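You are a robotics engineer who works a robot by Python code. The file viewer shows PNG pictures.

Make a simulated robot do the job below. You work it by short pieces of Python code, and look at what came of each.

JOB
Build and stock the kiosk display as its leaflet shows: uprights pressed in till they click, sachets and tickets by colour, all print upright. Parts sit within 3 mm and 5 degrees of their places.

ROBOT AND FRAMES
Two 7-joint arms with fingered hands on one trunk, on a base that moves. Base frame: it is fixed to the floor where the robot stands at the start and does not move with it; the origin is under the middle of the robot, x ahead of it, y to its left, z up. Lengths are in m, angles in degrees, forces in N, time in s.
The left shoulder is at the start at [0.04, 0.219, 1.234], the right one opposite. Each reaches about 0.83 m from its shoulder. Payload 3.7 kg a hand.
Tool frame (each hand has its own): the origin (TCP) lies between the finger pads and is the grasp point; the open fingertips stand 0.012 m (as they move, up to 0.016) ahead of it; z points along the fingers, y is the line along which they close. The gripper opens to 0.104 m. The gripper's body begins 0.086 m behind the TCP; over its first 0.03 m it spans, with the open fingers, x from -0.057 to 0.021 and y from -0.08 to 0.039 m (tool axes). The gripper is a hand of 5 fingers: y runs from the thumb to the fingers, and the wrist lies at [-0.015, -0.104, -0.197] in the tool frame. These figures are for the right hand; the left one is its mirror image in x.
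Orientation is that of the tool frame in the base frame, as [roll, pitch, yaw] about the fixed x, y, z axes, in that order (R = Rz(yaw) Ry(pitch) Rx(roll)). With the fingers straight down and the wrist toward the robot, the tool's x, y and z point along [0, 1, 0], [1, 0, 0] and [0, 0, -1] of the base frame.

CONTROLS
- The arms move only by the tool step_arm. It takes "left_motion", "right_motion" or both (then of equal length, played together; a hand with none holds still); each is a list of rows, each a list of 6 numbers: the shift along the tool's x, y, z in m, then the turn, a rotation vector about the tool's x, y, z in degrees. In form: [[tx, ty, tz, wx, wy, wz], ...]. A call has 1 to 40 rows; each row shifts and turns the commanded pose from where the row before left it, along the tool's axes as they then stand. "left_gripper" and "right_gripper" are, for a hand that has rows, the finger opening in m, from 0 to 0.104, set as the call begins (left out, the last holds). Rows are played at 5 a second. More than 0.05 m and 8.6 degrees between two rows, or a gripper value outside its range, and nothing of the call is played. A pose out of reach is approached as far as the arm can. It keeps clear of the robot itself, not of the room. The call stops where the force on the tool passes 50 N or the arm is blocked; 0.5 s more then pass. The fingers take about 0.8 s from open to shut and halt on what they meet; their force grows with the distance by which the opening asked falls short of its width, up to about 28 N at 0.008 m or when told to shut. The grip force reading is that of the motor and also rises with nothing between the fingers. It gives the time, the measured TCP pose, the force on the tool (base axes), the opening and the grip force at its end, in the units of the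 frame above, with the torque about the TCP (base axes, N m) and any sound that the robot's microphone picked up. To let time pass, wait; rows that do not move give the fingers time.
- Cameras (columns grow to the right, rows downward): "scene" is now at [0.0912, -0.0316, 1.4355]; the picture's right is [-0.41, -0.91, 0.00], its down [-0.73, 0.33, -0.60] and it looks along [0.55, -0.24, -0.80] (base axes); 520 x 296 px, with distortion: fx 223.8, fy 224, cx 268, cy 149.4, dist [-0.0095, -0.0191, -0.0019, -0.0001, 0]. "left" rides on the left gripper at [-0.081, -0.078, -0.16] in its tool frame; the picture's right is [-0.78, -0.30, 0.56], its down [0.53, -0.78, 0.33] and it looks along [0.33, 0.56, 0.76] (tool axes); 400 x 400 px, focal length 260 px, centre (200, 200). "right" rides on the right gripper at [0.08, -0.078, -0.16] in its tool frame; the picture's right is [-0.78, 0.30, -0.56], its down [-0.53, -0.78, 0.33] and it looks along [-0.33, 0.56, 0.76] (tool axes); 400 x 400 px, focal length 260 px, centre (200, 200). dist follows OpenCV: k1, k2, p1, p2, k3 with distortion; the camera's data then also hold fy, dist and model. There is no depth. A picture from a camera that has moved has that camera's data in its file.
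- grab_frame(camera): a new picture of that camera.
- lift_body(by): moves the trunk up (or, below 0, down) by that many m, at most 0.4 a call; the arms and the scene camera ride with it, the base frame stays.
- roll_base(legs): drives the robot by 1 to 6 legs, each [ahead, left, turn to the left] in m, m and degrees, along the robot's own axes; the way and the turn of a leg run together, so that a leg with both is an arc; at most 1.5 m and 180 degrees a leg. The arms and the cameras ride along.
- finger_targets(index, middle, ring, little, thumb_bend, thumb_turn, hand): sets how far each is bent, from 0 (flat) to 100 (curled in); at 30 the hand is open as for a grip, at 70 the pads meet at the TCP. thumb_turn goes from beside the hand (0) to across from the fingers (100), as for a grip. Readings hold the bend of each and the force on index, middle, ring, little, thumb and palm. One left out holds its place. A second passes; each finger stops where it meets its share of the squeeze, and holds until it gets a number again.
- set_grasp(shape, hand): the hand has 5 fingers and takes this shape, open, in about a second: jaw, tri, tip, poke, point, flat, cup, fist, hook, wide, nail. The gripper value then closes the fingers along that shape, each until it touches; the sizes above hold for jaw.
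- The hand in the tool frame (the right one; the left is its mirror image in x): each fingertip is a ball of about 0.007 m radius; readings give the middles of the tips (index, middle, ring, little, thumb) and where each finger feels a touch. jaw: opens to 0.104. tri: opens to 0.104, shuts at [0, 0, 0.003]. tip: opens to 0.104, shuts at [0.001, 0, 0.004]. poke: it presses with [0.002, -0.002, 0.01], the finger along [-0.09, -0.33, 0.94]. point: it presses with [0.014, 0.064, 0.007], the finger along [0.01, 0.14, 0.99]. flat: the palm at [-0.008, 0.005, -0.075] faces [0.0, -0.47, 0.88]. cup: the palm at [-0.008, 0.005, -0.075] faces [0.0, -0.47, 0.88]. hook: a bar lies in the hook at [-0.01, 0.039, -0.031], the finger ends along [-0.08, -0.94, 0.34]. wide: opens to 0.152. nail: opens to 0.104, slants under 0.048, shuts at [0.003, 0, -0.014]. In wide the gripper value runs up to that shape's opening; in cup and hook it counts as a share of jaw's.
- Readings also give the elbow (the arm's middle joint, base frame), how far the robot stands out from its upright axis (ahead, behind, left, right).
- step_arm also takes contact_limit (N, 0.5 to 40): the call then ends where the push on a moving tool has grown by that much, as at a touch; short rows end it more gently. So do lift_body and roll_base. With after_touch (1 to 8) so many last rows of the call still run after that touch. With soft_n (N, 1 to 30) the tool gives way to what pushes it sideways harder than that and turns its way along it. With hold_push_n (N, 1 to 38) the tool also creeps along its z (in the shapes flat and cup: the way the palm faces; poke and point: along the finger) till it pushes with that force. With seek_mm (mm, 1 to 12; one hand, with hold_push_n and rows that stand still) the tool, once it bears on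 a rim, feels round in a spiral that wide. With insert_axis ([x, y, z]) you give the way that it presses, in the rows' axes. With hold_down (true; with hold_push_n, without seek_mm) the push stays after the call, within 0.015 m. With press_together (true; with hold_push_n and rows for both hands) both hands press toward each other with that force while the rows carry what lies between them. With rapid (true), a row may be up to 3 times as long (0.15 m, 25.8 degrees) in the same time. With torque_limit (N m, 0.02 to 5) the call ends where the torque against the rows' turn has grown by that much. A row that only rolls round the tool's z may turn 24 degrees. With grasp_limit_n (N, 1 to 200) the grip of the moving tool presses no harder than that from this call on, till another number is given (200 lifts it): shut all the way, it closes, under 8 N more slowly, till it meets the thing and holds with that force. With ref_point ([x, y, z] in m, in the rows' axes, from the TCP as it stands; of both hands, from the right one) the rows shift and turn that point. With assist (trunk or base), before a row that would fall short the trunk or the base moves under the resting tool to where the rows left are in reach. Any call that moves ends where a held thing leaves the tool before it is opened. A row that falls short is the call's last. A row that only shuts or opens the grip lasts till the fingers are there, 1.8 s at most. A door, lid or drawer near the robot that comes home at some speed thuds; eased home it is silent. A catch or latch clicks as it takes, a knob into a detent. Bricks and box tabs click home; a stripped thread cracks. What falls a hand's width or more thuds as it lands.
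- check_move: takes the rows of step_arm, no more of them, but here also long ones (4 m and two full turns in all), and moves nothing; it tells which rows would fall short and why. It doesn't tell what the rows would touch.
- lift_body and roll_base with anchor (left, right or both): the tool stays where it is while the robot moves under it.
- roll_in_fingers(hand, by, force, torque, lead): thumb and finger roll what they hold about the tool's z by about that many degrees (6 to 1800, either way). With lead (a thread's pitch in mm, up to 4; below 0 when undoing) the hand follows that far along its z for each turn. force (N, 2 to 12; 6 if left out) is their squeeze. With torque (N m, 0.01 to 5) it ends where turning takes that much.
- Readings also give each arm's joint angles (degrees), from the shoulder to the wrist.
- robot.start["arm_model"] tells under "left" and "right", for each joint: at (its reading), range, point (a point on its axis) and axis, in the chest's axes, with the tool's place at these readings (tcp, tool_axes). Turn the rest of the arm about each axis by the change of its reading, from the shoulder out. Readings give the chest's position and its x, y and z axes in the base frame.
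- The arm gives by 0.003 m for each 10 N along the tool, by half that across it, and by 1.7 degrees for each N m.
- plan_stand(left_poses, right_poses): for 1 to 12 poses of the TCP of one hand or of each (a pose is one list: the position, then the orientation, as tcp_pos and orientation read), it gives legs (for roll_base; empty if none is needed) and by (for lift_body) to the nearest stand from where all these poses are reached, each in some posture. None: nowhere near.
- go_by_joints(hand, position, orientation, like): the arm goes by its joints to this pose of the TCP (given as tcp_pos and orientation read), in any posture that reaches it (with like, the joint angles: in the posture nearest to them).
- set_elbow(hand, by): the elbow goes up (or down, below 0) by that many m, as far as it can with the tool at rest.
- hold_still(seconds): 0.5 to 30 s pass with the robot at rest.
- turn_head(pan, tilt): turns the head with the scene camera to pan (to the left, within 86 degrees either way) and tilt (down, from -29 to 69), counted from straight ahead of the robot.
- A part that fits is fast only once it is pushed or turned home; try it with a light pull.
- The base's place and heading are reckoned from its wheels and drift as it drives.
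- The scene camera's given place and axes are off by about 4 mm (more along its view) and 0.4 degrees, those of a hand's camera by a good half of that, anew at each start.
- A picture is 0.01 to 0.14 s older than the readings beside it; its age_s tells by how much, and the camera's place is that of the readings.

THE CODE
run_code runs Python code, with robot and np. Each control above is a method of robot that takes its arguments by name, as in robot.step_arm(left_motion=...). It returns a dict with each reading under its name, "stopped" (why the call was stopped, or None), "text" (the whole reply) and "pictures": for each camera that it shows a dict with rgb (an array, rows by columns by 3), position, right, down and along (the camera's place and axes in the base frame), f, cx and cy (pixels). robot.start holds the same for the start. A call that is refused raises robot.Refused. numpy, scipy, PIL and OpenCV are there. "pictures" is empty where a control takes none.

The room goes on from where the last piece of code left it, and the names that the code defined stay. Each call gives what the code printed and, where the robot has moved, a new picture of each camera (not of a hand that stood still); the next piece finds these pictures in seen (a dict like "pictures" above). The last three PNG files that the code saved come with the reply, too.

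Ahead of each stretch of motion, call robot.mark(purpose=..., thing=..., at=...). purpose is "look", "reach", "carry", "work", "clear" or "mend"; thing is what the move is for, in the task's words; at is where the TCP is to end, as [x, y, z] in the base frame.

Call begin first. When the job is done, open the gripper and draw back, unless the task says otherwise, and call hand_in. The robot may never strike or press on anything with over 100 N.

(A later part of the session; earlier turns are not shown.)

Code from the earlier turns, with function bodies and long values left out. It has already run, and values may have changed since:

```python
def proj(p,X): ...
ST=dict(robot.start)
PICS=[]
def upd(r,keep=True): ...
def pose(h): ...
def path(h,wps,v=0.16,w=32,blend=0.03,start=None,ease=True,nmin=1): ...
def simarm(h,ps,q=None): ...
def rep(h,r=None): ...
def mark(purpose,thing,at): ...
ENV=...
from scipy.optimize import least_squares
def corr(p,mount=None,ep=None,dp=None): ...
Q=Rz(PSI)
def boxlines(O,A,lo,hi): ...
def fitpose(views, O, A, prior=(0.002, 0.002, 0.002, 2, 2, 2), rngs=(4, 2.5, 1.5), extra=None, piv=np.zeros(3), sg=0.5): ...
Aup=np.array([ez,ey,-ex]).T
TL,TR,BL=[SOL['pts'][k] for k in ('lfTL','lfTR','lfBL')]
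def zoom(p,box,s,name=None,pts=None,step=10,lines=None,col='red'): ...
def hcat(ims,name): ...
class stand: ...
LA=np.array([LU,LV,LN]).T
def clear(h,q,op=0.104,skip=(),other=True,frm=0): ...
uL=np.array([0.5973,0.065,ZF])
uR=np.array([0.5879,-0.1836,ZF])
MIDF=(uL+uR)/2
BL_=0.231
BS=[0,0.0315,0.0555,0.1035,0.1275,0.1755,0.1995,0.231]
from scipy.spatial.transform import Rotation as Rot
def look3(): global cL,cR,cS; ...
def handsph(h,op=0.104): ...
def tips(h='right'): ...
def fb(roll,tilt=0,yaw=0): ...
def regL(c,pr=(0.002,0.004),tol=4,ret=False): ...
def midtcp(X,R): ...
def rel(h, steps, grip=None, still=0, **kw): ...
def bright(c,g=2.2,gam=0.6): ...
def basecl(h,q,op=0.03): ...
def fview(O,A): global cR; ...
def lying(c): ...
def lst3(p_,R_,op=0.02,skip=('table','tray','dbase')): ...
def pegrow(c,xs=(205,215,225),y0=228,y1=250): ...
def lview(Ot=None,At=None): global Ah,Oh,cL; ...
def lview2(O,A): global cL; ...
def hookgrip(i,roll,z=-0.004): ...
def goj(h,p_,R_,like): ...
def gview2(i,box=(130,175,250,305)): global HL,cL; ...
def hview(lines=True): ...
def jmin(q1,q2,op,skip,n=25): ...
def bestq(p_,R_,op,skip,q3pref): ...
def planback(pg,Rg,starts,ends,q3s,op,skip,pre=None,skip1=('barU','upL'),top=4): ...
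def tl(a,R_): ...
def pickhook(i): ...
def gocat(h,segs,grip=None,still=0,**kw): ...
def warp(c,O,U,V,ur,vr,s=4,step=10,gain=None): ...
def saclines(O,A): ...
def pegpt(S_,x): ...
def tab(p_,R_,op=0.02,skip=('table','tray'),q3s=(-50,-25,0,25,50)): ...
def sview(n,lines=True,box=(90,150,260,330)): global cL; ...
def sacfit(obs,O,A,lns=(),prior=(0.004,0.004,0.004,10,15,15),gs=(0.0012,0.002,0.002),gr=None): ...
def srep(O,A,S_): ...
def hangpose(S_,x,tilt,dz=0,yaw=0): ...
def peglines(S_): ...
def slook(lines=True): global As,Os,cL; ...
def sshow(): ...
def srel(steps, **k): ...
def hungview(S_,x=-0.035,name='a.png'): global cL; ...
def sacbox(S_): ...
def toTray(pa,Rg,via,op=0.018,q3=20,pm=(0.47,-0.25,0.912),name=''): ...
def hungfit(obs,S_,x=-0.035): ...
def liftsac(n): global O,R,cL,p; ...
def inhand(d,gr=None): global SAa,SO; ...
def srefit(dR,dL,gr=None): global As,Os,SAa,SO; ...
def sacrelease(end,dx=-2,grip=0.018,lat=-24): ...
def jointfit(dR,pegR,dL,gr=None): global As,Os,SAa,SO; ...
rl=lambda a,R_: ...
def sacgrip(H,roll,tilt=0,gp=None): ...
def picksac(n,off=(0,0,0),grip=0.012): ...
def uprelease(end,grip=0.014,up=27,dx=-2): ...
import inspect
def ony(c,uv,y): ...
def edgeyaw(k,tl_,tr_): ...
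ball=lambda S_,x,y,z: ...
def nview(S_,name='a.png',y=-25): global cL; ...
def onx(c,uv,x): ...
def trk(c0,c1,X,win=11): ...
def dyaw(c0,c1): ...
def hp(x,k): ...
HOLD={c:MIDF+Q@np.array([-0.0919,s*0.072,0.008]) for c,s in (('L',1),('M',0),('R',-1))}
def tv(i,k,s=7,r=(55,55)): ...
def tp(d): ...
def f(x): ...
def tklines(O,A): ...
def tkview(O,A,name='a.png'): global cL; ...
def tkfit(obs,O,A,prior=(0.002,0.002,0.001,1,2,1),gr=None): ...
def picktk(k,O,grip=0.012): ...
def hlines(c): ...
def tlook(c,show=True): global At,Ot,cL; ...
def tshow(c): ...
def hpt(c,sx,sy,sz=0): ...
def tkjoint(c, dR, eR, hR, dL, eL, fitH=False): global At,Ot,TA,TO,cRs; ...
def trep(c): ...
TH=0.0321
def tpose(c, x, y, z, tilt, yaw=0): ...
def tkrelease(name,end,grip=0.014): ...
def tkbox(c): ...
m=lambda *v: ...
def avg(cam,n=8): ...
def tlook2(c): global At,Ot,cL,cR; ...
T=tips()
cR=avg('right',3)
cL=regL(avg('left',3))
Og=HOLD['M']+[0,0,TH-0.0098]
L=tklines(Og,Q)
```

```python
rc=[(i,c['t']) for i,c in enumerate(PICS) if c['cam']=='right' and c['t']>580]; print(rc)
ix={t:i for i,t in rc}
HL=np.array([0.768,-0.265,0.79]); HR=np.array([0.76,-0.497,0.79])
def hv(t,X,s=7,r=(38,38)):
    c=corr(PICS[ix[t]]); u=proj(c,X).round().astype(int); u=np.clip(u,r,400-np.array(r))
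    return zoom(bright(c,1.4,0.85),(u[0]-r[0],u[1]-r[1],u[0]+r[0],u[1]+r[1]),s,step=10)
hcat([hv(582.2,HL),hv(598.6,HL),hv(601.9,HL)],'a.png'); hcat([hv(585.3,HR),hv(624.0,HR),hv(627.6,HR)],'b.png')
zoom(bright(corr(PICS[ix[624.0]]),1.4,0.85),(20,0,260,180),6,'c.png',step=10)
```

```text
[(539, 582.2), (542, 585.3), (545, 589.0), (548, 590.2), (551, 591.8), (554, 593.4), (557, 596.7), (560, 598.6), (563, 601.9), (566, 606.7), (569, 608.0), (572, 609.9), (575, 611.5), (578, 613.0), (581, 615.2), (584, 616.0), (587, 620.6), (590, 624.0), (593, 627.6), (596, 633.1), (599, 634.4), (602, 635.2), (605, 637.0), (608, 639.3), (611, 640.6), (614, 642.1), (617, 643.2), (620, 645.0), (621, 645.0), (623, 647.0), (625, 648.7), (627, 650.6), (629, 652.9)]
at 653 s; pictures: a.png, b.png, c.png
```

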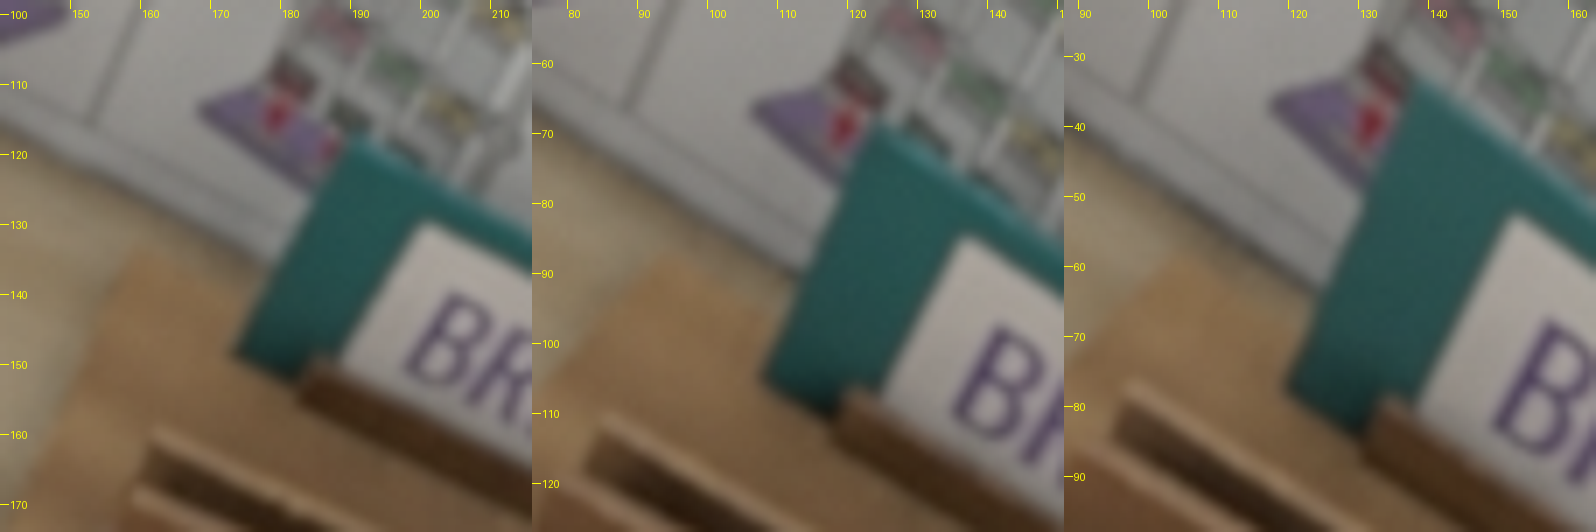

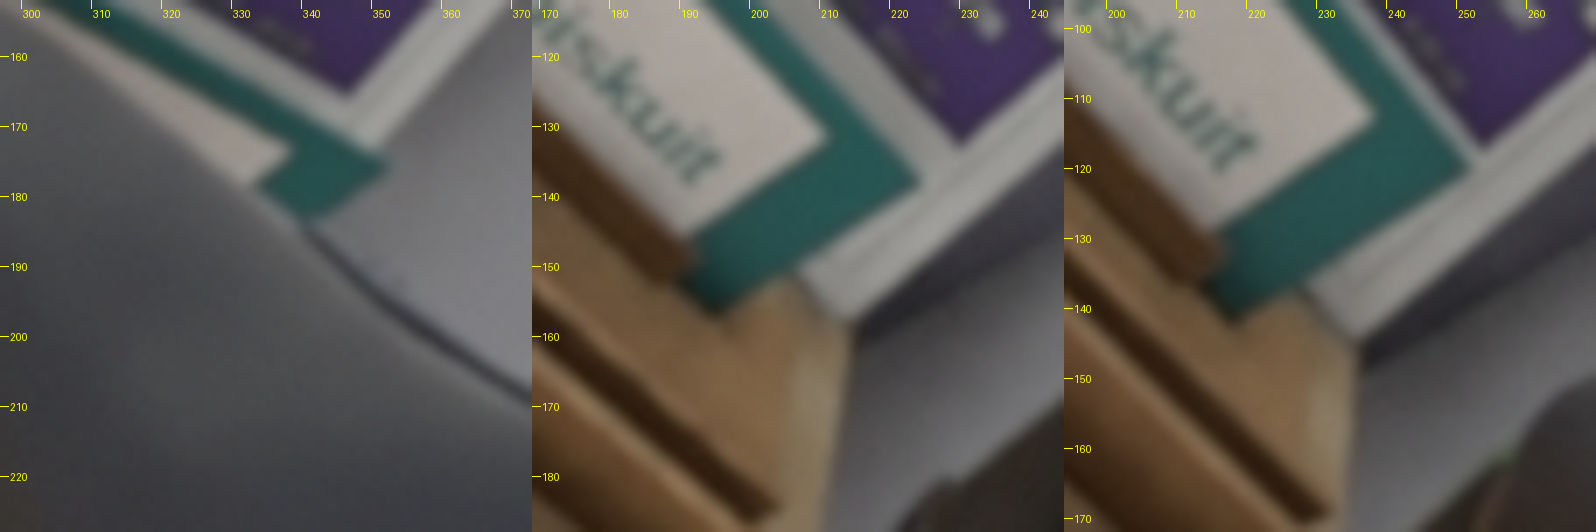

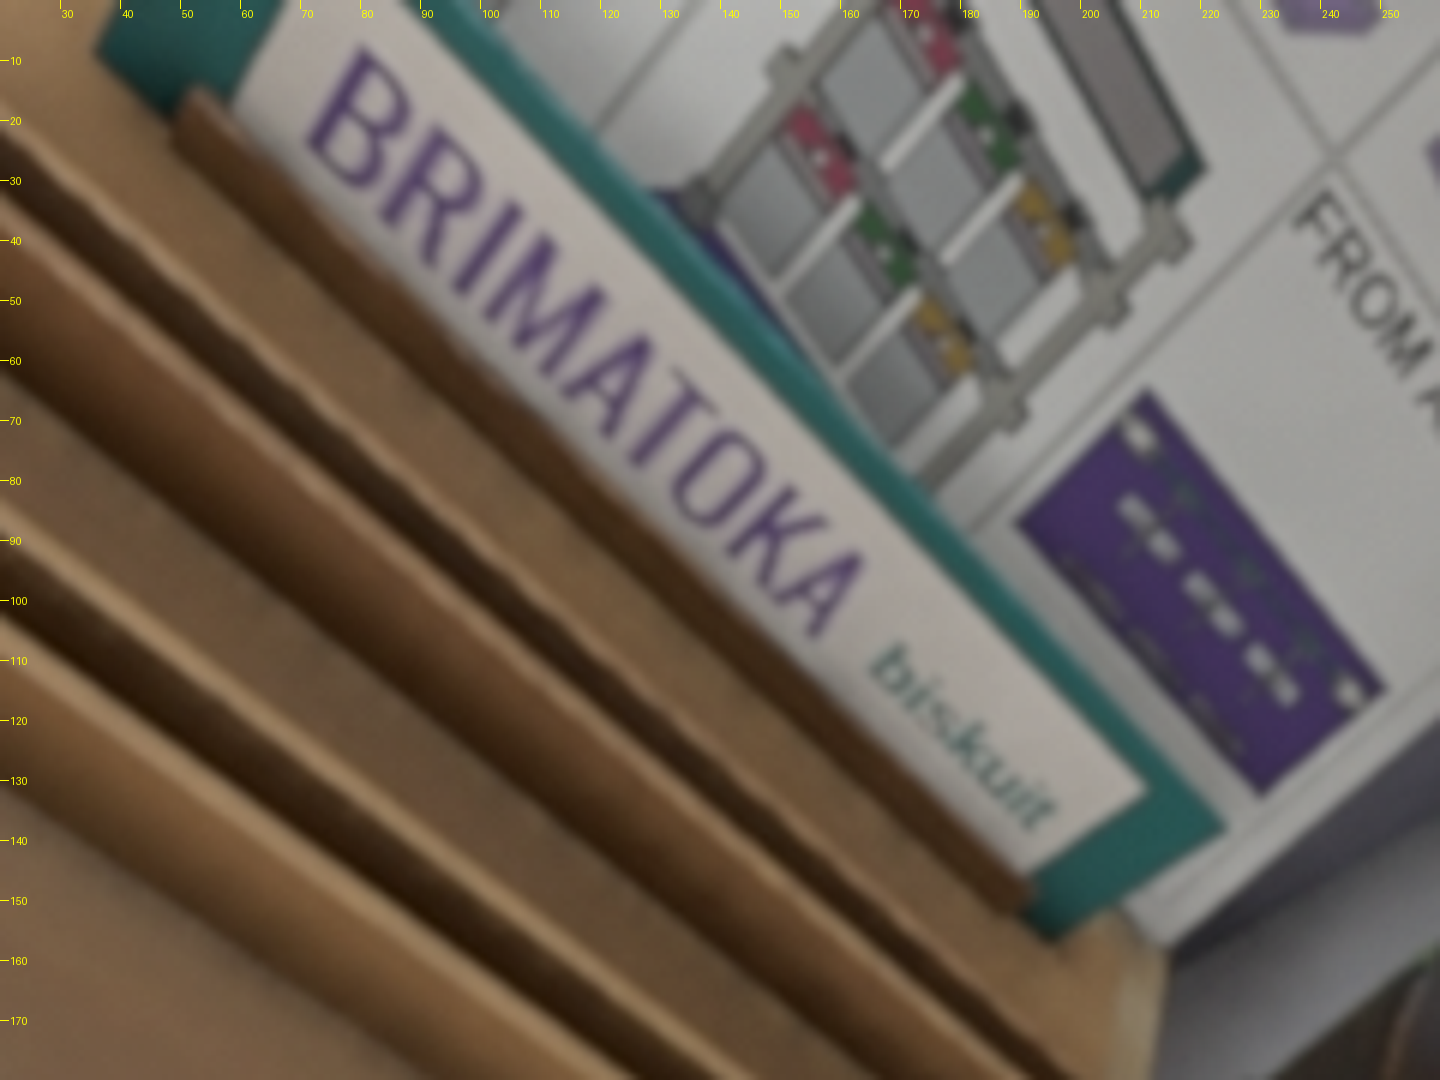

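```python
OBH=[(582.2,{'TL':(190.5,117.3),'BL':(173,148.5),'lTL':(200.7,129)}),(598.6,{'TL':(123.5,68.3),'BL':(107.3,105),'lTL':(137,84)}),(601.9,{'TL':(138.3,33),'BL':(119.3,77.5),'lTL':(152.3,52)}),
(585.3,{'TR':(352.7,175.3),'lTR':(339,173.3)}),(624.0,{'TR':(224.7,138),'BR':(195.3,157),'lTR':(211.3,131.3),'BL':(35.5,8.5)}),(627.6,{'TR':(252.3,120),'BR':(218,142.3),'lTR':(238.7,112.5)})]
CH={t:corr(PICS[ix[t]]) for t,_ in OBH}
def hpn(d): W,H,lw,lt=d; return {'TL':(0,W/2,0),'TR':(-0.001,-W/2,0),'BL':(-.002,W/2,-H),'BR':(-.002,-W/2,-H),'lTL':(-.002,lw/2,-lt),'lTR':(-.002,-lw/2,-lt)}
def f(x):
    P=hpn(x[:4]); O=np.array([0.765,-0.38,0.81])+x[4:7]; A=Q@Rot.from_rotvec(x[7:10]).as_matrix(); r=[]
    for j,(t,d) in enumerate(OBH):
        c=dict(CH[t]); c['position']=c['position']+x[10+3*j:13+3*j]; r+=[(proj(c,O+A@np.array(P[n]))-uv)/0.5 for n,uv in d.items()]
    return np.concatenate(r+[x[10:]/0.001,[x[7]/0.003,x[8]/0.1,(0.81+x[6]-x[1]-0.7658)/0.0007]])
so=least_squares(f,np.r_[0.231,0.05,0.2,0.006,np.zeros(24)],loss='soft_l1',x_scale=0.001); x=so.x; sd=np.sqrt(np.diag(np.linalg.inv(so.jac.T@so.jac)))
OH=np.array([0.765,-0.38,0.81])+x[4:7]; AH=Q@Rot.from_rotvec(x[7:10]).as_matrix(); HD=x[:4].copy()
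print((x[:4]*1e3).round(1),OH,np.degrees(x[7:10]).round(1),(sd[:7]*1e3).round(1),np.abs(so.fun).max(),(x[10:]*1e3).round(1))
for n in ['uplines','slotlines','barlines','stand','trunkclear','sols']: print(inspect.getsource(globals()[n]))
print(TL,LA)
```

```text
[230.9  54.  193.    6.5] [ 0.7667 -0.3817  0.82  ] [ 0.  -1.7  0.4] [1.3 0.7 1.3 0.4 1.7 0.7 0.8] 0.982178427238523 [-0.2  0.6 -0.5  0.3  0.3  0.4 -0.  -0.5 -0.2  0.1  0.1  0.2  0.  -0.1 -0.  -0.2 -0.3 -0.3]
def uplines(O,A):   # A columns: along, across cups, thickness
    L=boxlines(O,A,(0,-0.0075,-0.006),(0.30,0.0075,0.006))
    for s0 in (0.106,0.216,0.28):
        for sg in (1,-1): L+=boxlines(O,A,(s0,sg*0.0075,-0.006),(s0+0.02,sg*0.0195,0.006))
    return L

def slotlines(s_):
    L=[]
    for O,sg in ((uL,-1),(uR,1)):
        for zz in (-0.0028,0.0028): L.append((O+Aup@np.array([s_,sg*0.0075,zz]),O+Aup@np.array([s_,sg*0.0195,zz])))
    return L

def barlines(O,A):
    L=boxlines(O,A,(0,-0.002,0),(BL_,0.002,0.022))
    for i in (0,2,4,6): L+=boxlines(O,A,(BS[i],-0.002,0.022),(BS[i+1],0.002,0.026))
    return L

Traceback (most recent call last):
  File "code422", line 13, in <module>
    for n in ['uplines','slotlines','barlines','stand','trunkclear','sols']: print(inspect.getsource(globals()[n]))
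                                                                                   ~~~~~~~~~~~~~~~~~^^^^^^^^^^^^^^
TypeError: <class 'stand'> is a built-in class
at 653 s; pictures: none, as the robot has not moved
```

```python
print(BL_,BS,Aup); print(TL,LA)
print([ (j['range']) for j in robot.start['arm_model']['right']['joints']] if 'joints' in robot.start['arm_model']['right'] else robot.start['arm_model']['right'])
ENV['tkM']=tkbox('M'); GH=np.array([0,0,-0.010])
TOPC=MIDF+[0,0,0.30]
for ro in (-15,0,15,30):
    Rg=fb(ro,8,-3)
    for dz in (0,-0.08,-0.15):
        with stand(dz=dz):
            print('roll',ro,'dz',dz,'pick'); tab(midtcp(OH+GH,Rg),Rg,skip=('table','tray','header'),q3s=(-25,0,25))
            if dz>-0.1: print('   place'); tab(midtcp(TOPC+[0,0,0.054+0.012]+GH,Rg),Rg,skip=('table',),q3s=(-75,-50,-25,0))
```

```text
0.231 [0, 0.0315, 0.0555, 0.1035, 0.1275, 0.1755, 0.1995, 0.231] [[ 0.      0.0384 -0.9993]
 [-0.      0.9993  0.0384]
 [ 1.      0.      0.    ]]
[ 0.9082 -0.1204  1.0505] [[-0.044  -0.3159 -0.9478]
 [-0.999   0.0141  0.0417]
 [-0.0001 -0.9487  0.3162]]
{'at': [2.32, 5.47, 38.47, 143.45, 27.27, -114.87, -18.8], 'range': [[-66.0, 170.0], [-23.0, 147.0], [-147.0, 147.0], [2.0, 144.0], [-164.0, 164.0], [-115.0, 115.0], [-172.0, 172.0]], 'point': [[0.0375, -0.1495, 0.0008], [0.0375, -0.2181, 0.0009], [0.0416, -0.2272, -0.0938], [0.0666, -0.2609, -0.3127], [0.1199, -0.2993, -0.243], [0.2056, -0.3574, -0.0729], [0.2388, -0.3574, -0.1168]], 'axis': [[0.0, -1.0, 0.0009], [-0.9991, 0.0, -0.0425], [0.0423, -0.0961, -0.9945], [-0.6248, -0.7793, 0.0488], [0.4303, -0.2915, 0.8543], [-0.2568, -0.9468, -0.1938], [0.6042, -0.0007, -0.7969]], 'slides': [False, False, False, False, False, False, False], 'tcp': [0.3106, -0.3426, -0.2699], 'tool_axes': [[-0.0001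, 1.0, -0.001], [1.0, 0.0001, 0.0029], [0.0029, -0.001, -1.0]]}
roll -15 dz 0 pick
    none
   place
     [ 93  26 -78 110  50 -99  62] 15 (0.07, 'post:32') 0.21
     [  77   20  -59  110   36 -111   49] 4 (0.098, 'post:32') 0.21
roll -15 dz -0.08 pick
    none
   place
     [ 103   24  -74  104   59 -102   57] 13 (0.075, 'post:32') 0.21
     [  89   18  -56  104   44 -114   46] 0 (0.101, 'barU:12') 0.21
roll -15 dz -0.15 pick
     [ 67  17 -24  32  25 -49 -16] 29 (0.02, 'leaf:1') 0.25
     [ 65  12  -4  32  11 -50 -23] 29 (0.019, 'leaf:1') 0.24
     [ 67   5  25  32 -11 -50 -34] 27 (0.019, 'leaf:1') 0.22
roll 0 dz 0 pick
    none
   place
     [ 96  35 -80 113  58 -84  69] 30 (0.021, 'post:32') 0.21
     [  71   24  -49  113   41 -104   53] 11 (0.07, 'post:32') 0.21
     [  60   12  -34  113   26 -113   37] 1 (0.101, 'barU:12') 0.21
roll 0 dz -0.08 pick
    none
   place
     [106  33 -78 106  68 -87  65] 27 (0.028, 'post:32') 0.22
     [  83   22  -48  106   49 -109   52] 6 (0.086, 'post:32') 0.22
roll 0 dz -0.15 pick
    none
roll 15 dz 0 pick
    none
   place
     [ 86  41 -70 114  59 -76  71] 29 (-0.015, 'post:32') 0.23
     [ 69  33 -48 114  50 -90  61] 25 (0.022, 'post:32') 0.23
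     [  54   13  -24  114   32 -107   41] 7 (0.096, 'upR:10') 0.21
     [  49   -2  -12  114   16 -114   24] 0 (0.096, 'upR:10') 0.16
roll 15 dz -0.08 pick
    none
   place
     [ 98  39 -69 108  70 -80  68] 35 (-0.005, 'post:32') 0.23
     [ 82  31 -47 108  59 -95  60] 19 (0.037, 'post:32') 0.23
     [  67   12  -23  108   38 -114   43] 0 (0.096, 'upR:10') 0.23
roll 15 dz -0.15 pick
    none
roll 30 dz 0 pick
    none
   place
     [ 84  49 -72 115  64 -59  75] 28 (-0.044, 'post:32') 0.25
     [ 65  41 -46 115  58 -74  66] 28 (-0.016, 'post:32') 0.25
     [ 53  28 -28 115  49 -89  56] 26 (0.04, 'post:32') 0.24
     [  44   -4   -2  115   25 -110   28] 5 (0.079, 'upR:10') 0.14
roll 30 dz -0.08 pick
    none
   place
     [ 97  47 -72 110  75 -64  73] 33 (-0.038, 'post:32') 0.24
     [ 78  39 -47 110  67 -80  67] 33 (-0.007, 'post:32') 0.24
     [ 67  26 -28 110  56 -95  59] 19 (0.051, 'post:32') 0.24
     [  59    4   -8  110   35 -114   40] 1 (0.079, 'upR:10') 0.2
roll 30 dz -0.15 pick
    none
at 653 s; pictures: none, as the robot has not moved
```

```python
for ro,ti in ((-8,10),(-12,10),(-15,10),(-8,14)):
    Rg=fb(ro,ti,-3)
    for dz in (-0.12,-0.16,-0.2):
        with stand(dz=dz):
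            print('roll',ro,'tilt',ti,'dz',dz,'pick'); tab(midtcp(OH+GH,Rg),Rg,skip=('table','tray','header'),q3s=(-25,10))
print(cL['position'],cL['along'],pose('left'),ST['left_joint angles'])
CUPL=uL+[0,-0.0135,0.30]; CUPR=uR+[0,0.0135,0.30]
for ro in (-15,-8,0):
    Rp=fb(ro,8,-3); pp=midtcp(TOPC+[0,0,0.056]+GH,Rp); p,R=pose('right')
    c=dict(cR); M=Rp@R.T
    c['position']=pp+M@(cR['position']-p)
    for k in ('right','down','along'): c[k]=M@np.array(cR[k])
    print(ro,'cups in right cam',proj(c,CUPL).round(),proj(c,CUPR).round(),c['position'].round(3))
    cs,rs=handsph('right',0.004); cs=cs@Rp.T+pp
    for dz in (0.08,0.12,0.16,0.2):
        c=dict(cL); c['position']=cL['position']+[0,0,dz]; d=CUPR-c['position']; n=np.linalg.norm(d); d/=n
        v=cs-c['position']; t=np.clip(v@d,0,n); gap=(np.linalg.norm(v-t[:,None]*d,axis=1)-rs).min()
        print('   left +%.2f'%dz,proj(c,CUPL).round(),proj(c,CUPR).round(),'gap %.3f'%gap)
```

```text
roll -8 tilt 10 dz -0.12 pick
     [ 67  18 -26  23  39 -42 -22] 21 (0.022, 'leaf:1') 0.25
     [ 67  11  14  23   8 -45 -33] 21 (0.021, 'leaf:1') 0.24
roll -8 tilt 10 dz -0.16 pick
     [ 68  20 -25  31  36 -48 -18] 28 (0.022, 'leaf:1') 0.26
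     [ 67  10  14  31   6 -52 -31] 28 (0.021, 'leaf:1') 0.24
roll -8 tilt 10 dz -0.2 pick
     [ 70  21 -25  35  35 -54 -17] 32 (0.022, 'leaf:1') 0.26
     [ 69  10  14  35   5 -58 -30] 32 (0.021, 'leaf:1') 0.24
roll -12 tilt 10 dz -0.12 pick
     [ 65  18 -24  28  31 -42 -19] 26 (0.021, 'leaf:1') 0.25
     [ 64  11   5  28  10 -45 -29] 26 (0.021, 'leaf:1') 0.23
roll -12 tilt 10 dz -0.16 pick
     [ 66  19 -23  35  30 -49 -17] 32 (0.021, 'leaf:1') 0.25
     [ 65  11   6  35   8 -52 -28] 32 (0.021, 'leaf:1') 0.23
roll -12 tilt 10 dz -0.2 pick
     [ 68  20 -23  38  29 -55 -15] 35 (0.021, 'leaf:1') 0.26
     [ 67  11   6  38   7 -58 -27] 33 (0.021, 'leaf:1') 0.24
roll -15 tilt 10 dz -0.12 pick
     [ 64  17 -23  31  26 -43 -17] 28 (0.021, 'leaf:1') 0.24
     [ 62  10   6  31   5 -45 -28] 28 (0.021, 'leaf:1') 0.23
roll -15 tilt 10 dz -0.16 pick
     [ 65  19 -23  37  25 -50 -16] 34 (0.021, 'leaf:1') 0.25
     [ 63  10   6  37   4 -52 -28] 32 (0.021, 'leaf:1') 0.23
roll -15 tilt 10 dz -0.2 pick
     [ 67  19 -23  40  25 -55 -15] 37 (0.021, 'leaf:1') 0.25
     [ 66  10   6  40   4 -58 -27] 32 (0.021, 'leaf:1') 0.23
roll -8 tilt 14 dz -0.12 pick
     [ 62  20 -24  32  39 -40 -21] 30 (0.024, 'leaf:0') 0.25
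     [ 61  12   6  32  18 -45 -32] 30 (0.024, 'leaf:0') 0.23
roll -8 tilt 14 dz -0.16 pick
     [ 63  22 -23  38  36 -47 -17] 36 (0.024, 'leaf:0') 0.25
     [ 62  12   6  38  16 -51 -29] 35 (0.024, 'leaf:0') 0.23
roll -8 tilt 14 dz -0.2 pick
     [ 65  23 -23  42  35 -52 -16] 39 (0.024, 'leaf:0') 0.26
     [ 64  12   6  42  14 -57 -28] 35 (0.024, 'leaf:0') 0.24
[0.5271 0.2574 1.1017] [ 0.3907 -0.6681 -0.6332] (array([0.6034, 0.155 , 0.9571]), array([[ 0.9209,  0.3586, -0.1531],
       [ 0.2886, -0.8909, -0.3509],
       [-0.2622,  0.2789, -0.9238]])) [85.2, 57.7, -107.4, 99.2, 137.4, -27.8, -48.1]
-15 cups in right cam [ 25. 174.] [224. 307.] [0.503 0.066 1.253]
   left +0.08 [209. 119.] [236.  37.] gap 0.015
   left +0.12 [225. 154.] [244.  65.] gap 0.007
   left +0.16 [237. 183.] [251.  89.] gap 0.004
   left +0.20 [247. 208.] [257. 111.] gap 0.004
-8 cups in right cam [ 26. 188.] [237. 308.] [0.502 0.05  1.266]
   left +0.08 [209. 119.] [236.  37.] gap 0.015
   left +0.12 [225. 154.] [244.  65.] gap 0.007
   left +0.16 [237. 183.] [251.  89.] gap 0.004
   left +0.20 [247. 208.] [257. 111.] gap 0.007
0 cups in right cam [ 31. 202.] [252. 309.] [0.5   0.029 1.279]
   left +0.08 [209. 119.] [236.  37.] gap 0.015
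   left +0.12 [225. 154.] [244.  65.] gap 0.007
   left +0.16 [237. 183.] [251.  89.] gap 0.004
   left +0.20 [247. 208.] [257. 111.] gap 0.008
at 653 s; pictures: none, as the robot has not moved
```

```python
DZ=0.13; Rg=fb(-10,10,-3); pgH=midtcp(OH+GH,Rg); pa=pgH+[0,0,0.04+DZ]
p,R=pose('right'); m=lambda *v: p+Q@np.array(v)/1e3; res=[]
for e in ([0.446,-0.135,0.85],[0.44,-0.135,0.86],[0.45,-0.155,0.85],[0.43,-0.13,0.85]):
  for ro in (-7,-12):
    end=(np.array(e),fb(ro,11,-4)); o=simarm('right',path('right',[(m(-3,0,22),R),(m(-30,-25,38),R),end])); q1=o[-1][0]; c1=clear('right',q1,0.016,('table',))
    for q3 in (0,15,30,45):
        q2=bestq(pa,Rg,0.016,(),q3); c,tc=jmin(q1,q2,0.016,('table',),n=21)
        res.append((min(c[0],tc),e,ro,q3,c1,o[-1][2].round(2),q1.round(),q2.round(),c,tc))
res.sort(key=lambda x:-x[0])
for r_ in res[:8]: print(r_)
```

```text
(0.038, [0.45, -0.155, 0.85], -7, 45, (0.04, 'tkR:0'), array([ 0.05, -0.25,  0.96]), array([ -7.,  33., -25., 129.,  -3., -68.,  32.]), array([ 70.,   1.,  43.,  34., -19., -53., -42.]), (0.038, 'pegR1:22', np.float64(0.2)), 0.118)
(0.03, [0.43, -0.13, 0.85], -7, 45, (0.054, 'tkR:0'), array([ 0.04, -0.24,  0.96]), array([-10.,  31., -28., 132.,  -9., -70.,  33.]), array([ 70.,   1.,  43.,  34., -19., -53., -42.]), (0.03, 'sacR1:22', np.float64(0.3)), 0.089)
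(0.028, [0.45, -0.155, 0.85], -12, 45, (0.039, 'pegR0:2'), array([ 0.06, -0.25,  0.96]), array([ -5.,  31., -28., 129.,  -9., -71.,  30.]), array([ 70.,   1.,  43.,  34., -19., -53., -42.]), (0.028, 'pegR1:22', np.float64(0.25)), 0.108)
(0.027, [0.45, -0.155, 0.85], -7, 30, (0.04, 'tkR:0'), array([ 0.05, -0.25,  0.96]), array([ -7.,  33., -25., 129.,  -3., -68.,  32.]), array([ 68.,   5.,  29.,  34.,  -8., -54., -37.]), (0.027, 'upR:22', np.float64(0.4)), 0.118)
(0.025, [0.44, -0.135, 0.86], -7, 45, (0.047, 'pegR0:1'), array([ 0.05, -0.24,  0.96]), array([ -7.,  30., -27., 132.,  -7., -71.,  32.]), array([ 70.,   1.,  43.,  34., -19., -53., -42.]), (0.025, 'pegR1:22', np.float64(0.25)), 0.098)
(0.023, [0.446, -0.135, 0.85], -7, 45, (0.042, 'pegR0:1'), array([ 0.05, -0.24,  0.96]), array([ -7.,  30., -27., 130.,  -7., -70.,  32.]), array([ 70.,   1.,  43.,  34., -19., -53., -42.]), (0.023, 'pegR1:22', np.float64(0.25)), 0.1)
(0.022, [0.43, -0.13, 0.85], -12, 45, (0.054, 'tkR:0'), array([ 0.04, -0.23,  0.95]), array([ -8.,  29., -31., 132., -15., -73.,  31.]), array([ 70.,   1.,  43.,  34., -19., -53., -42.]), (0.022, 'sacR1:22', np.float64(0.3)), 0.079)
(0.019, [0.43, -0.13, 0.85], -7, 30, (0.054, 'tkR:0'), array([ 0.04, -0.24,  0.96]), array([-10.,  31., -28., 132.,  -9., -70.,  33.]), array([ 68.,   5.,  29.,  34.,  -8., -54., -37.]), (0.019, 'upR:22', np.float64(0.45)), 0.089)
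at 653 s; pictures: none, as the robot has not moved
```

```python
p,R=pose('right'); end=(np.array([0.448,-0.158,0.85]),fb(-7,11,-4)); mark('clear','green ticket',end[0])
r=gocat('right',[([(m(-1,0,1.5),R)],dict(v=0.005)),([(m(-3,0,20),R),(m(-14,-4,29),R)],dict(v=0.06,blend=0.004,ease=False)),([(m(-36,-30,38),R),end],dict(v=0.14,blend=0.02))],grip=0.016)
look3(); cL=regL(cL); cL0=cL; cR0=cR
L=sum([tklines(HOLD[c]+[0,0,TH-0.0098],Q)[:12] for c in 'LMR'],[])
hcat([zoom(cL,(305,125,355,250),8,step=5,lines=L_) for L_ in (L,None)]+[zoom(bright(cR,1.3,0.85),(0,130,200,300),5,step=10)],'b.png')
q2=bestq(pa,Rg,0.016,(),42); c=jmin(np.array(ST['right_joint angles']),q2,0.016,('table',)); print(c)
if c[0][0]>0.02 and not r['stopped']:
    mark('reach','header card',pa-[0,0,DZ]); r=goj('right',pa,Rg,q2)
    if not r['stopped'] and np.linalg.norm(pose('right')[0]-pa)<0.005:
        r=upd(robot.lift_body(by=-DZ,anchor='left')); rep('right',r); rep('left')
        look3()
        def hdlines(O,A): return boxlines(O,A,(-0.002,-0.1155,-0.054),(0.002,0.1155,0))+boxlines(O,A,(-0.002,-0.0965,-0.0475),(-0.002,0.0965,-0.0065))
        zoom(bright(cR,1.3,0.85),(0,140,280,360),5,'a.png',step=10,lines=hdlines(OH,AH))
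```

```text
right t 656.8 stop: None p [0.4485, -0.1598, 0.8511] o [169.2, 6.9, 83.6] F [0.1, 0.0, -0.4] M [-0.01, 0.01, -0.02] w 0.0151 g 0.0 ff [0.0, 0.0, 0.1, 0.0, 0.0, 0.0] 
   q [-7.3, 33.3, -24.2, 129.6, -3.1, -67.6, 31.8] E [0.0493, -0.2562, 0.9646]
   >> right joints allow a turn about the tool's z of: [70.0, -280.0]
regL n 102 [ 0.53 -1.17 -0.48 -0.03 -0.07  0.07] med 0.11
((0.04, 'pegR1:22', np.float64(0.21)), 0.119)
right t 660.0 stop: None p [0.7679, -0.3826, 0.9825] o [170.2, 10.2, 84.7] F [-0.3, -0.8, 0.2] M [-0.01, 0.02, 0.02] w 0.0151 g 0.0 ff [0.0, 0.1, 0.0, 0.0, 0.0, 0.0] 
   q [69.1, 0.9, 41.0, 37.5, -17.1, -54.9, -42.0] E [0.3914, -0.1837, 1.1345]
right t 662.4 stop: None p [0.7672, -0.3817, 0.8539] o [170.2, 10.1, 84.7] F [-0.7, 0.3, -0.2] M [-0.02, 0.01, -0.01] w 0.0151 g 0.0 ff [0.0, 0.0, 0.0, 0.0, 0.0, 0.0] 
   q [69.2, 1.0, 41.2, 37.1, -17.3, -54.6, -42.0] E [0.3901, -0.1858, 1.007]
left t 662.4 stop: None p [0.6034, 0.1558, 0.9578] o [163.3, 15.2, 17.4] F [-0.3, 0.3, -0.2] M [0.02, 0.01, 0.01] w 0.0241 g 0.0 ff [0.0, 0.0, 0.0, 0.0, 0.0, 0.0] 
   q [105.0, 60.6, -108.6, 104.4, 134.6, -37.8, -30.9] E [0.4229, 0.548, 1.1449]
at 662 s; pictures: scene, right, b.png, a.png
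```

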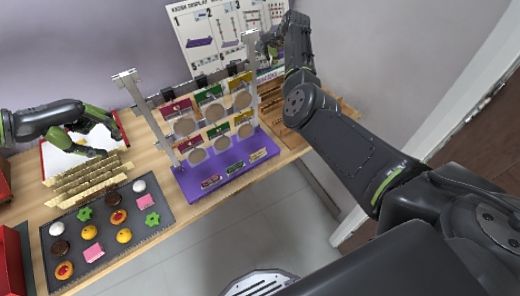

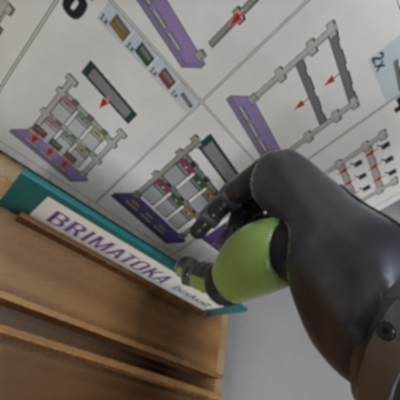

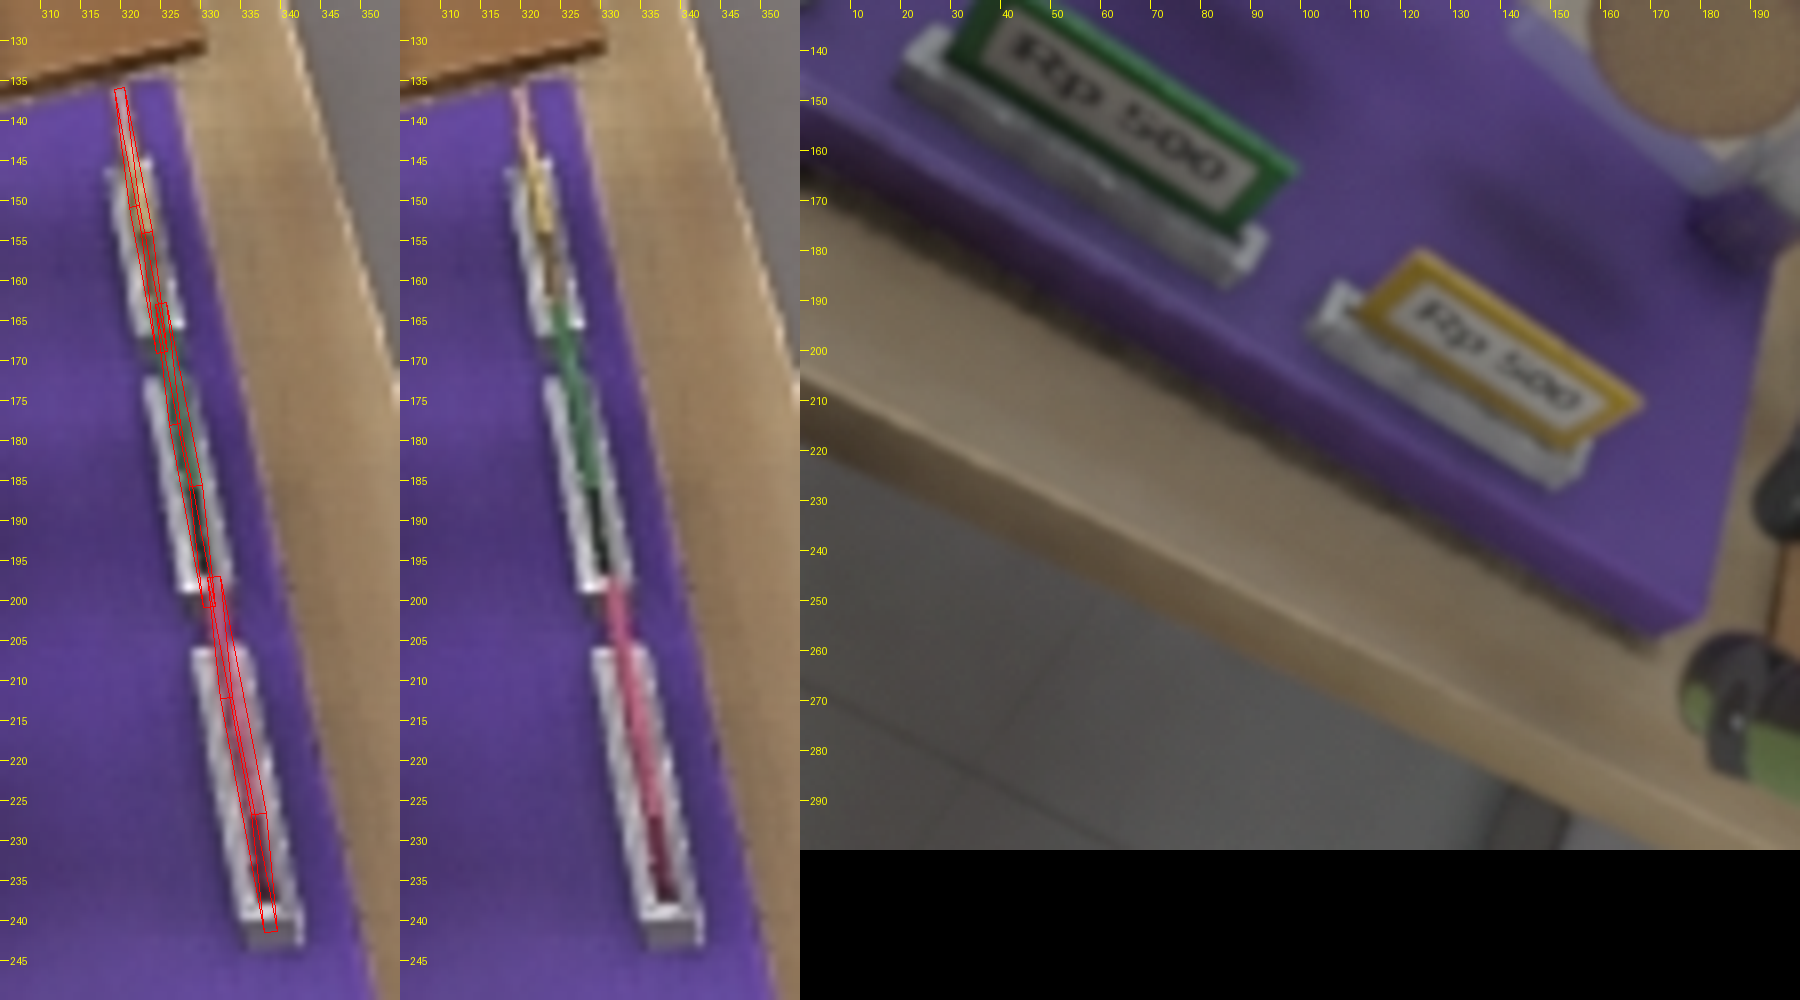

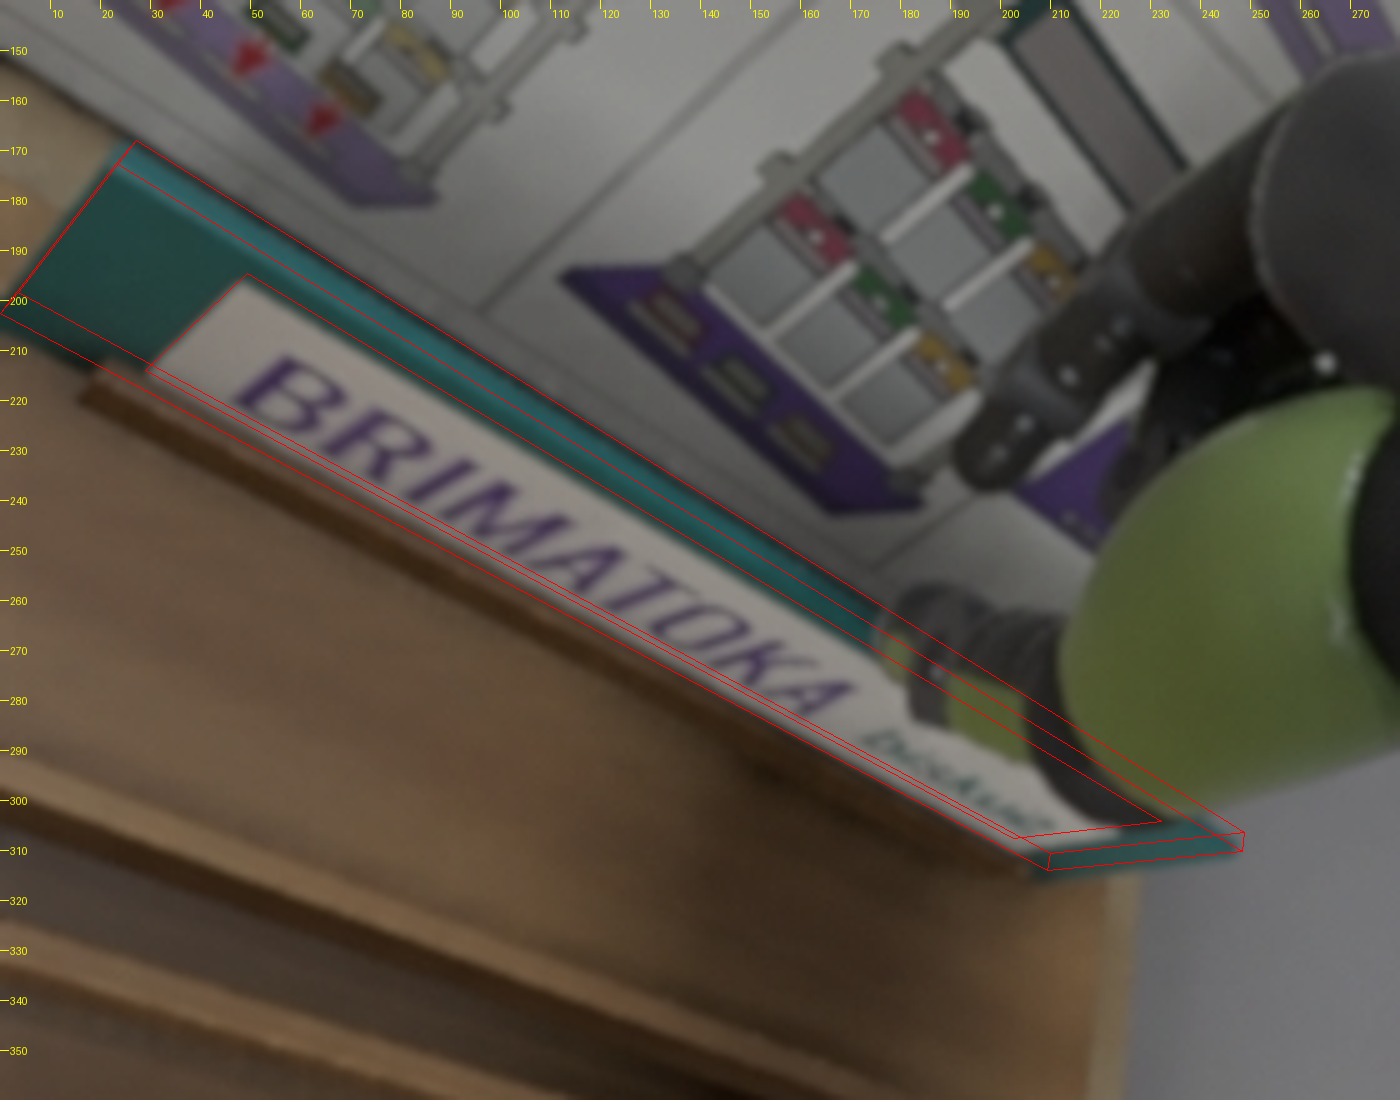

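```python
cR=avg('right',4)
HP={'fTL':(-.002,.1155,0),'bTL':(.002,.1155,0),'fTR':(-.002,-.1155,0),'bTR':(.002,-.1155,0),'fBL':(-.002,.1155,-.054),'fBR':(-.002,-.1155,-.054),'bBL':(.002,.1155,-.054),'bBR':(.002,-.1155,-.054),'lTL':(-.002,.0965,-.0065),'lTR':(-.002,-.0965,-.0065),'lBL':(-.002,.0965,-.0475),'lBR':(-.002,-.0965,-.0475)}
ef=lambda o,a: np.concatenate([(proj(cR,o+a@np.array(HP[n]))-uv)/0.5 for n,uv in {'fTL':(22,173),'bTL':(25.3,168),'lTL':(49,195),'fTR':(247.7,310.5),'fBR':(206,316.3),'fBL':(-0.5,203.5)}.items()])
O,A=fitpose([],OH,AH,extra=ef,prior=(0.002,0.002,0.001,0.3,2,0.5),rngs=(1,)); print(ef(o:=O,A).round(1),O,Rot.from_matrix(Q.T@A).as_euler('xyz',degrees=True))
```

```text
frame sd 2.51
fit mm [-0.3  0.4 -0.9] deg [-0.01  0.74 -0.2 ] sd [0.5 0.2 0.7] [0.25 0.54 0.23] rms 1.47 n 18
[ 0.4 -0.4  1.8  0.6 -1.2 -0.1 -0.2  1.1  5.  -1.9 -1.6 -0. ] [ 0.7664 -0.3813  0.8191] [ 0.0133 -0.9974  0.192 ]
(c, O, U, V, ur, vr, s=4, step=10, gain=None)
at 662 s; pictures: none, as the robot has not moved
```

```python
warp(bright(cR,1.4,0.85),TL,LA[:,0],LA[:,1],(100,330),(150,300),s=6,step=50).save('a.png')
warp(bright(corr(PICS[ix[627.6]]),1.4,0.85),TL,LA[:,0],LA[:,1],(300,425),(150,300),s=7,step=50).save('b.png')
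```

```text
at 662 s; pictures: a.png, b.png
```

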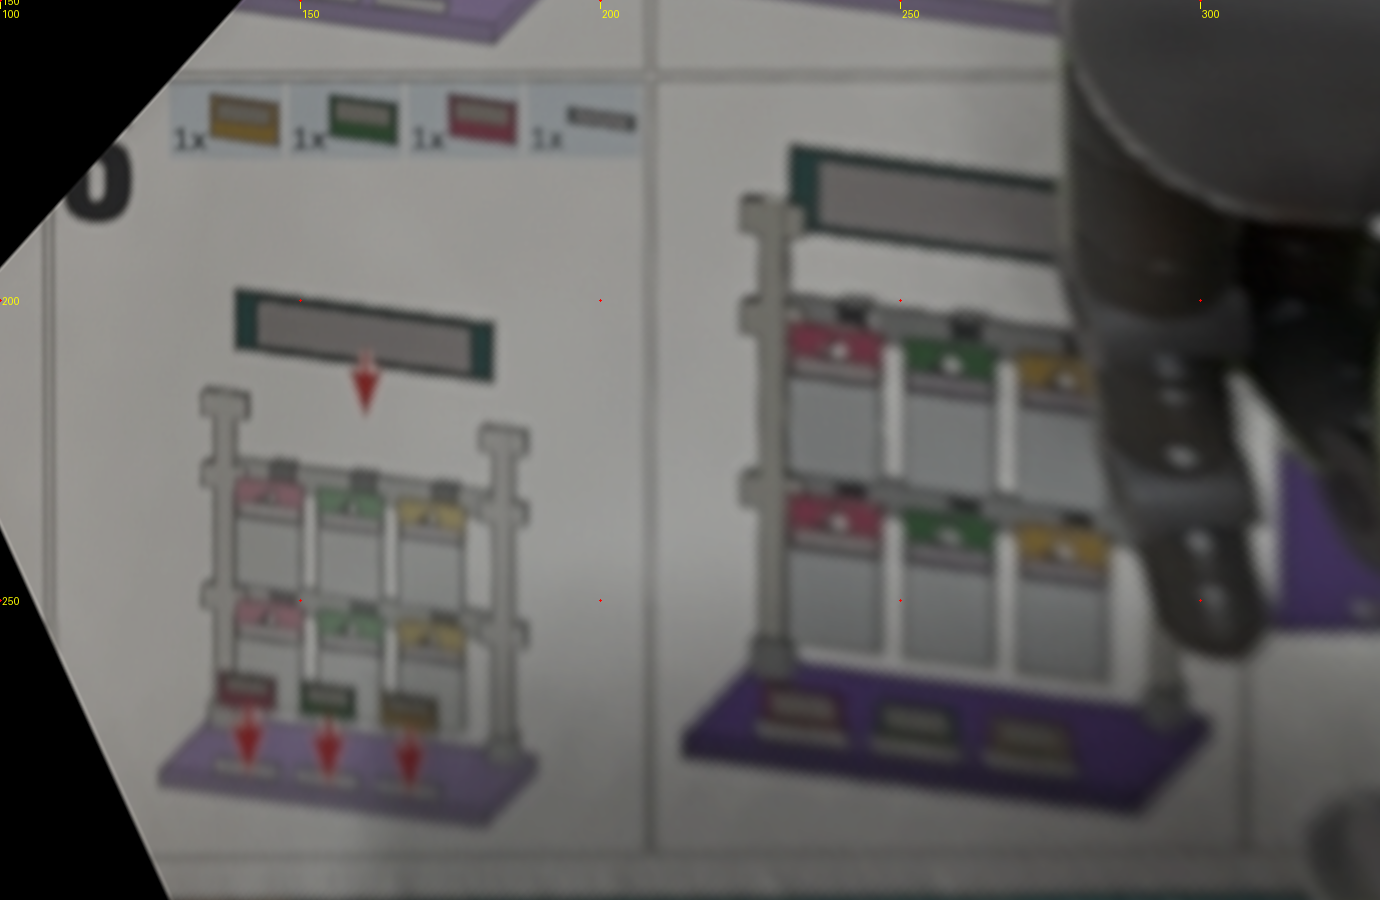

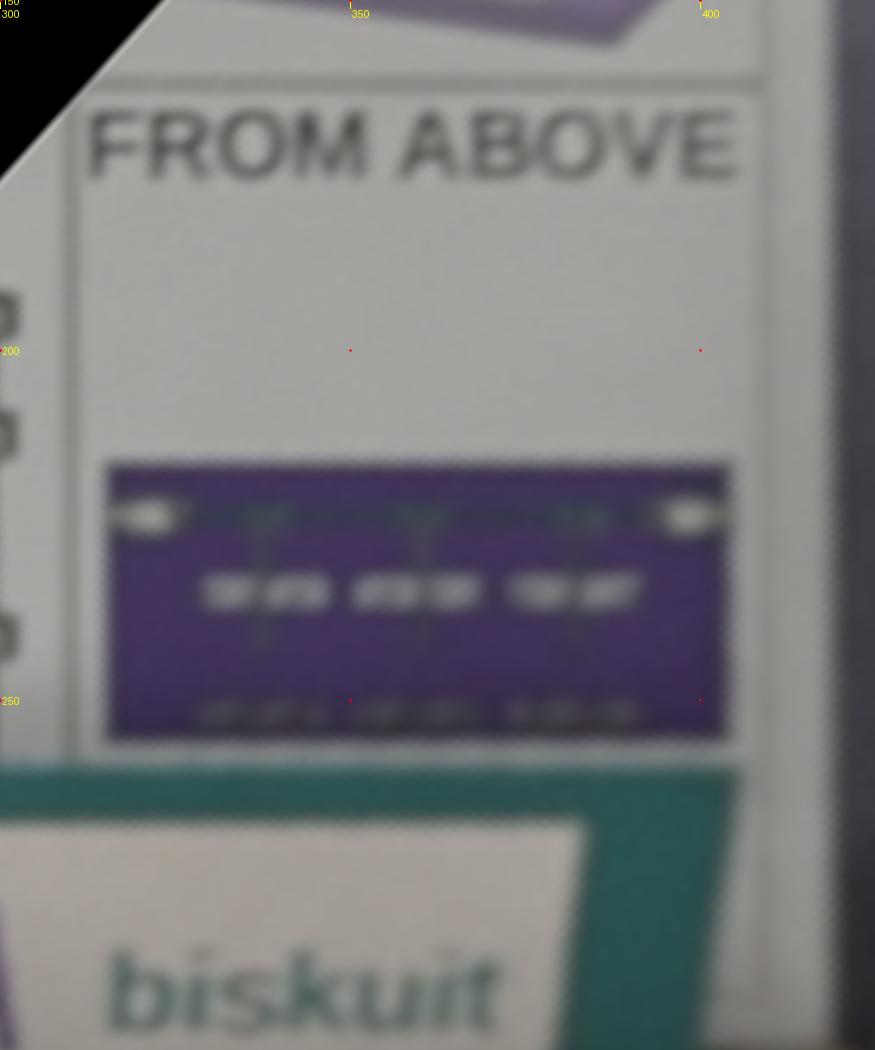

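```python
GH=np.array([-0.0003,0,-0.010])
T=tips(); m_=((T[0]+T[4])/2-O)@Q*1e3; g=GH*1e3; d=g-m_; print(m_,d)
mark('reach','header card',pose('right')[0]+Q@d/1e3)
r=rel('right',[[d[0],d[1],d[2]+22],list(d)],v=0.06,grip=0.014)
T=tips(); m_=((T[0]+T[4])/2-O)@Q*1e3; print(m_,ST['right_finger forces'])
if np.abs(m_-g).max()<3 and max(ST['right_finger forces'])<0.5:
    r=upd(robot.step_arm(right_motion=[[0.]*6]*3,right_gripper=0.0,grasp_limit_n=9)); rep('right',r); print(ST['right_touch'])
T=tips(); print(((T-O)@Q*1e3)[[0,4]].round(1))
look3(); zoom(bright(cR,1.3,0.85),(0,110,300,340),5,'a.png',step=10,lines=hdlines(O,A))
```

```text
[ 1.0017 -0.5007 31.1201] [ -1.3017   0.5007 -41.1201]
right t 664.7 stop: None p [0.7642, -0.3801, 0.8133] o [170.2, 10.2, 84.6] F [-0.4, -0.5, 0.7] M [-0.01, -0.02, 0.0] w 0.0135 g 0.0 ff [0.0, 0.0, 0.0, 0.0, 0.1, 0.0] 
   q [66.3, 1.5, 41.4, 34.2, -15.7, -49.5, -42.6] E [0.3844, -0.1852, 0.9896]
   >> right joints allow a turn about the tool's z of: [60.0, -10.0]
[-2.1853  0.8052 -9.0558] [0.0, 0.0, 0.0, 0.0, 0.1, 0.0]
right t 666.5 stop: None p [0.764, -0.3802, 0.813] o [170.2, 10.2, 84.6] F [-0.9, -0.7, -0.1] M [-0.01, 0.04, -0.03] w 0.0 g 9.1 ff [8.5, 0.1, 0.1, 0.0, 8.5, 0.0] 
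   q [66.2, 1.5, 41.4, 34.2, -15.7, -49.5, -42.7] E [0.3844, -0.1852, 0.9896]
   >> right joints allow a turn about the tool's z of: [60.0, -10.0]
[[0.0013, 0.001, 0.004], None, None, None, [0.0001, -0.0034, 0.004]]
[[  3.5   1.   -9.3]
 [ -9.7   1.7 -10.4]]
at 667 s; pictures: scene, right, a.png
```

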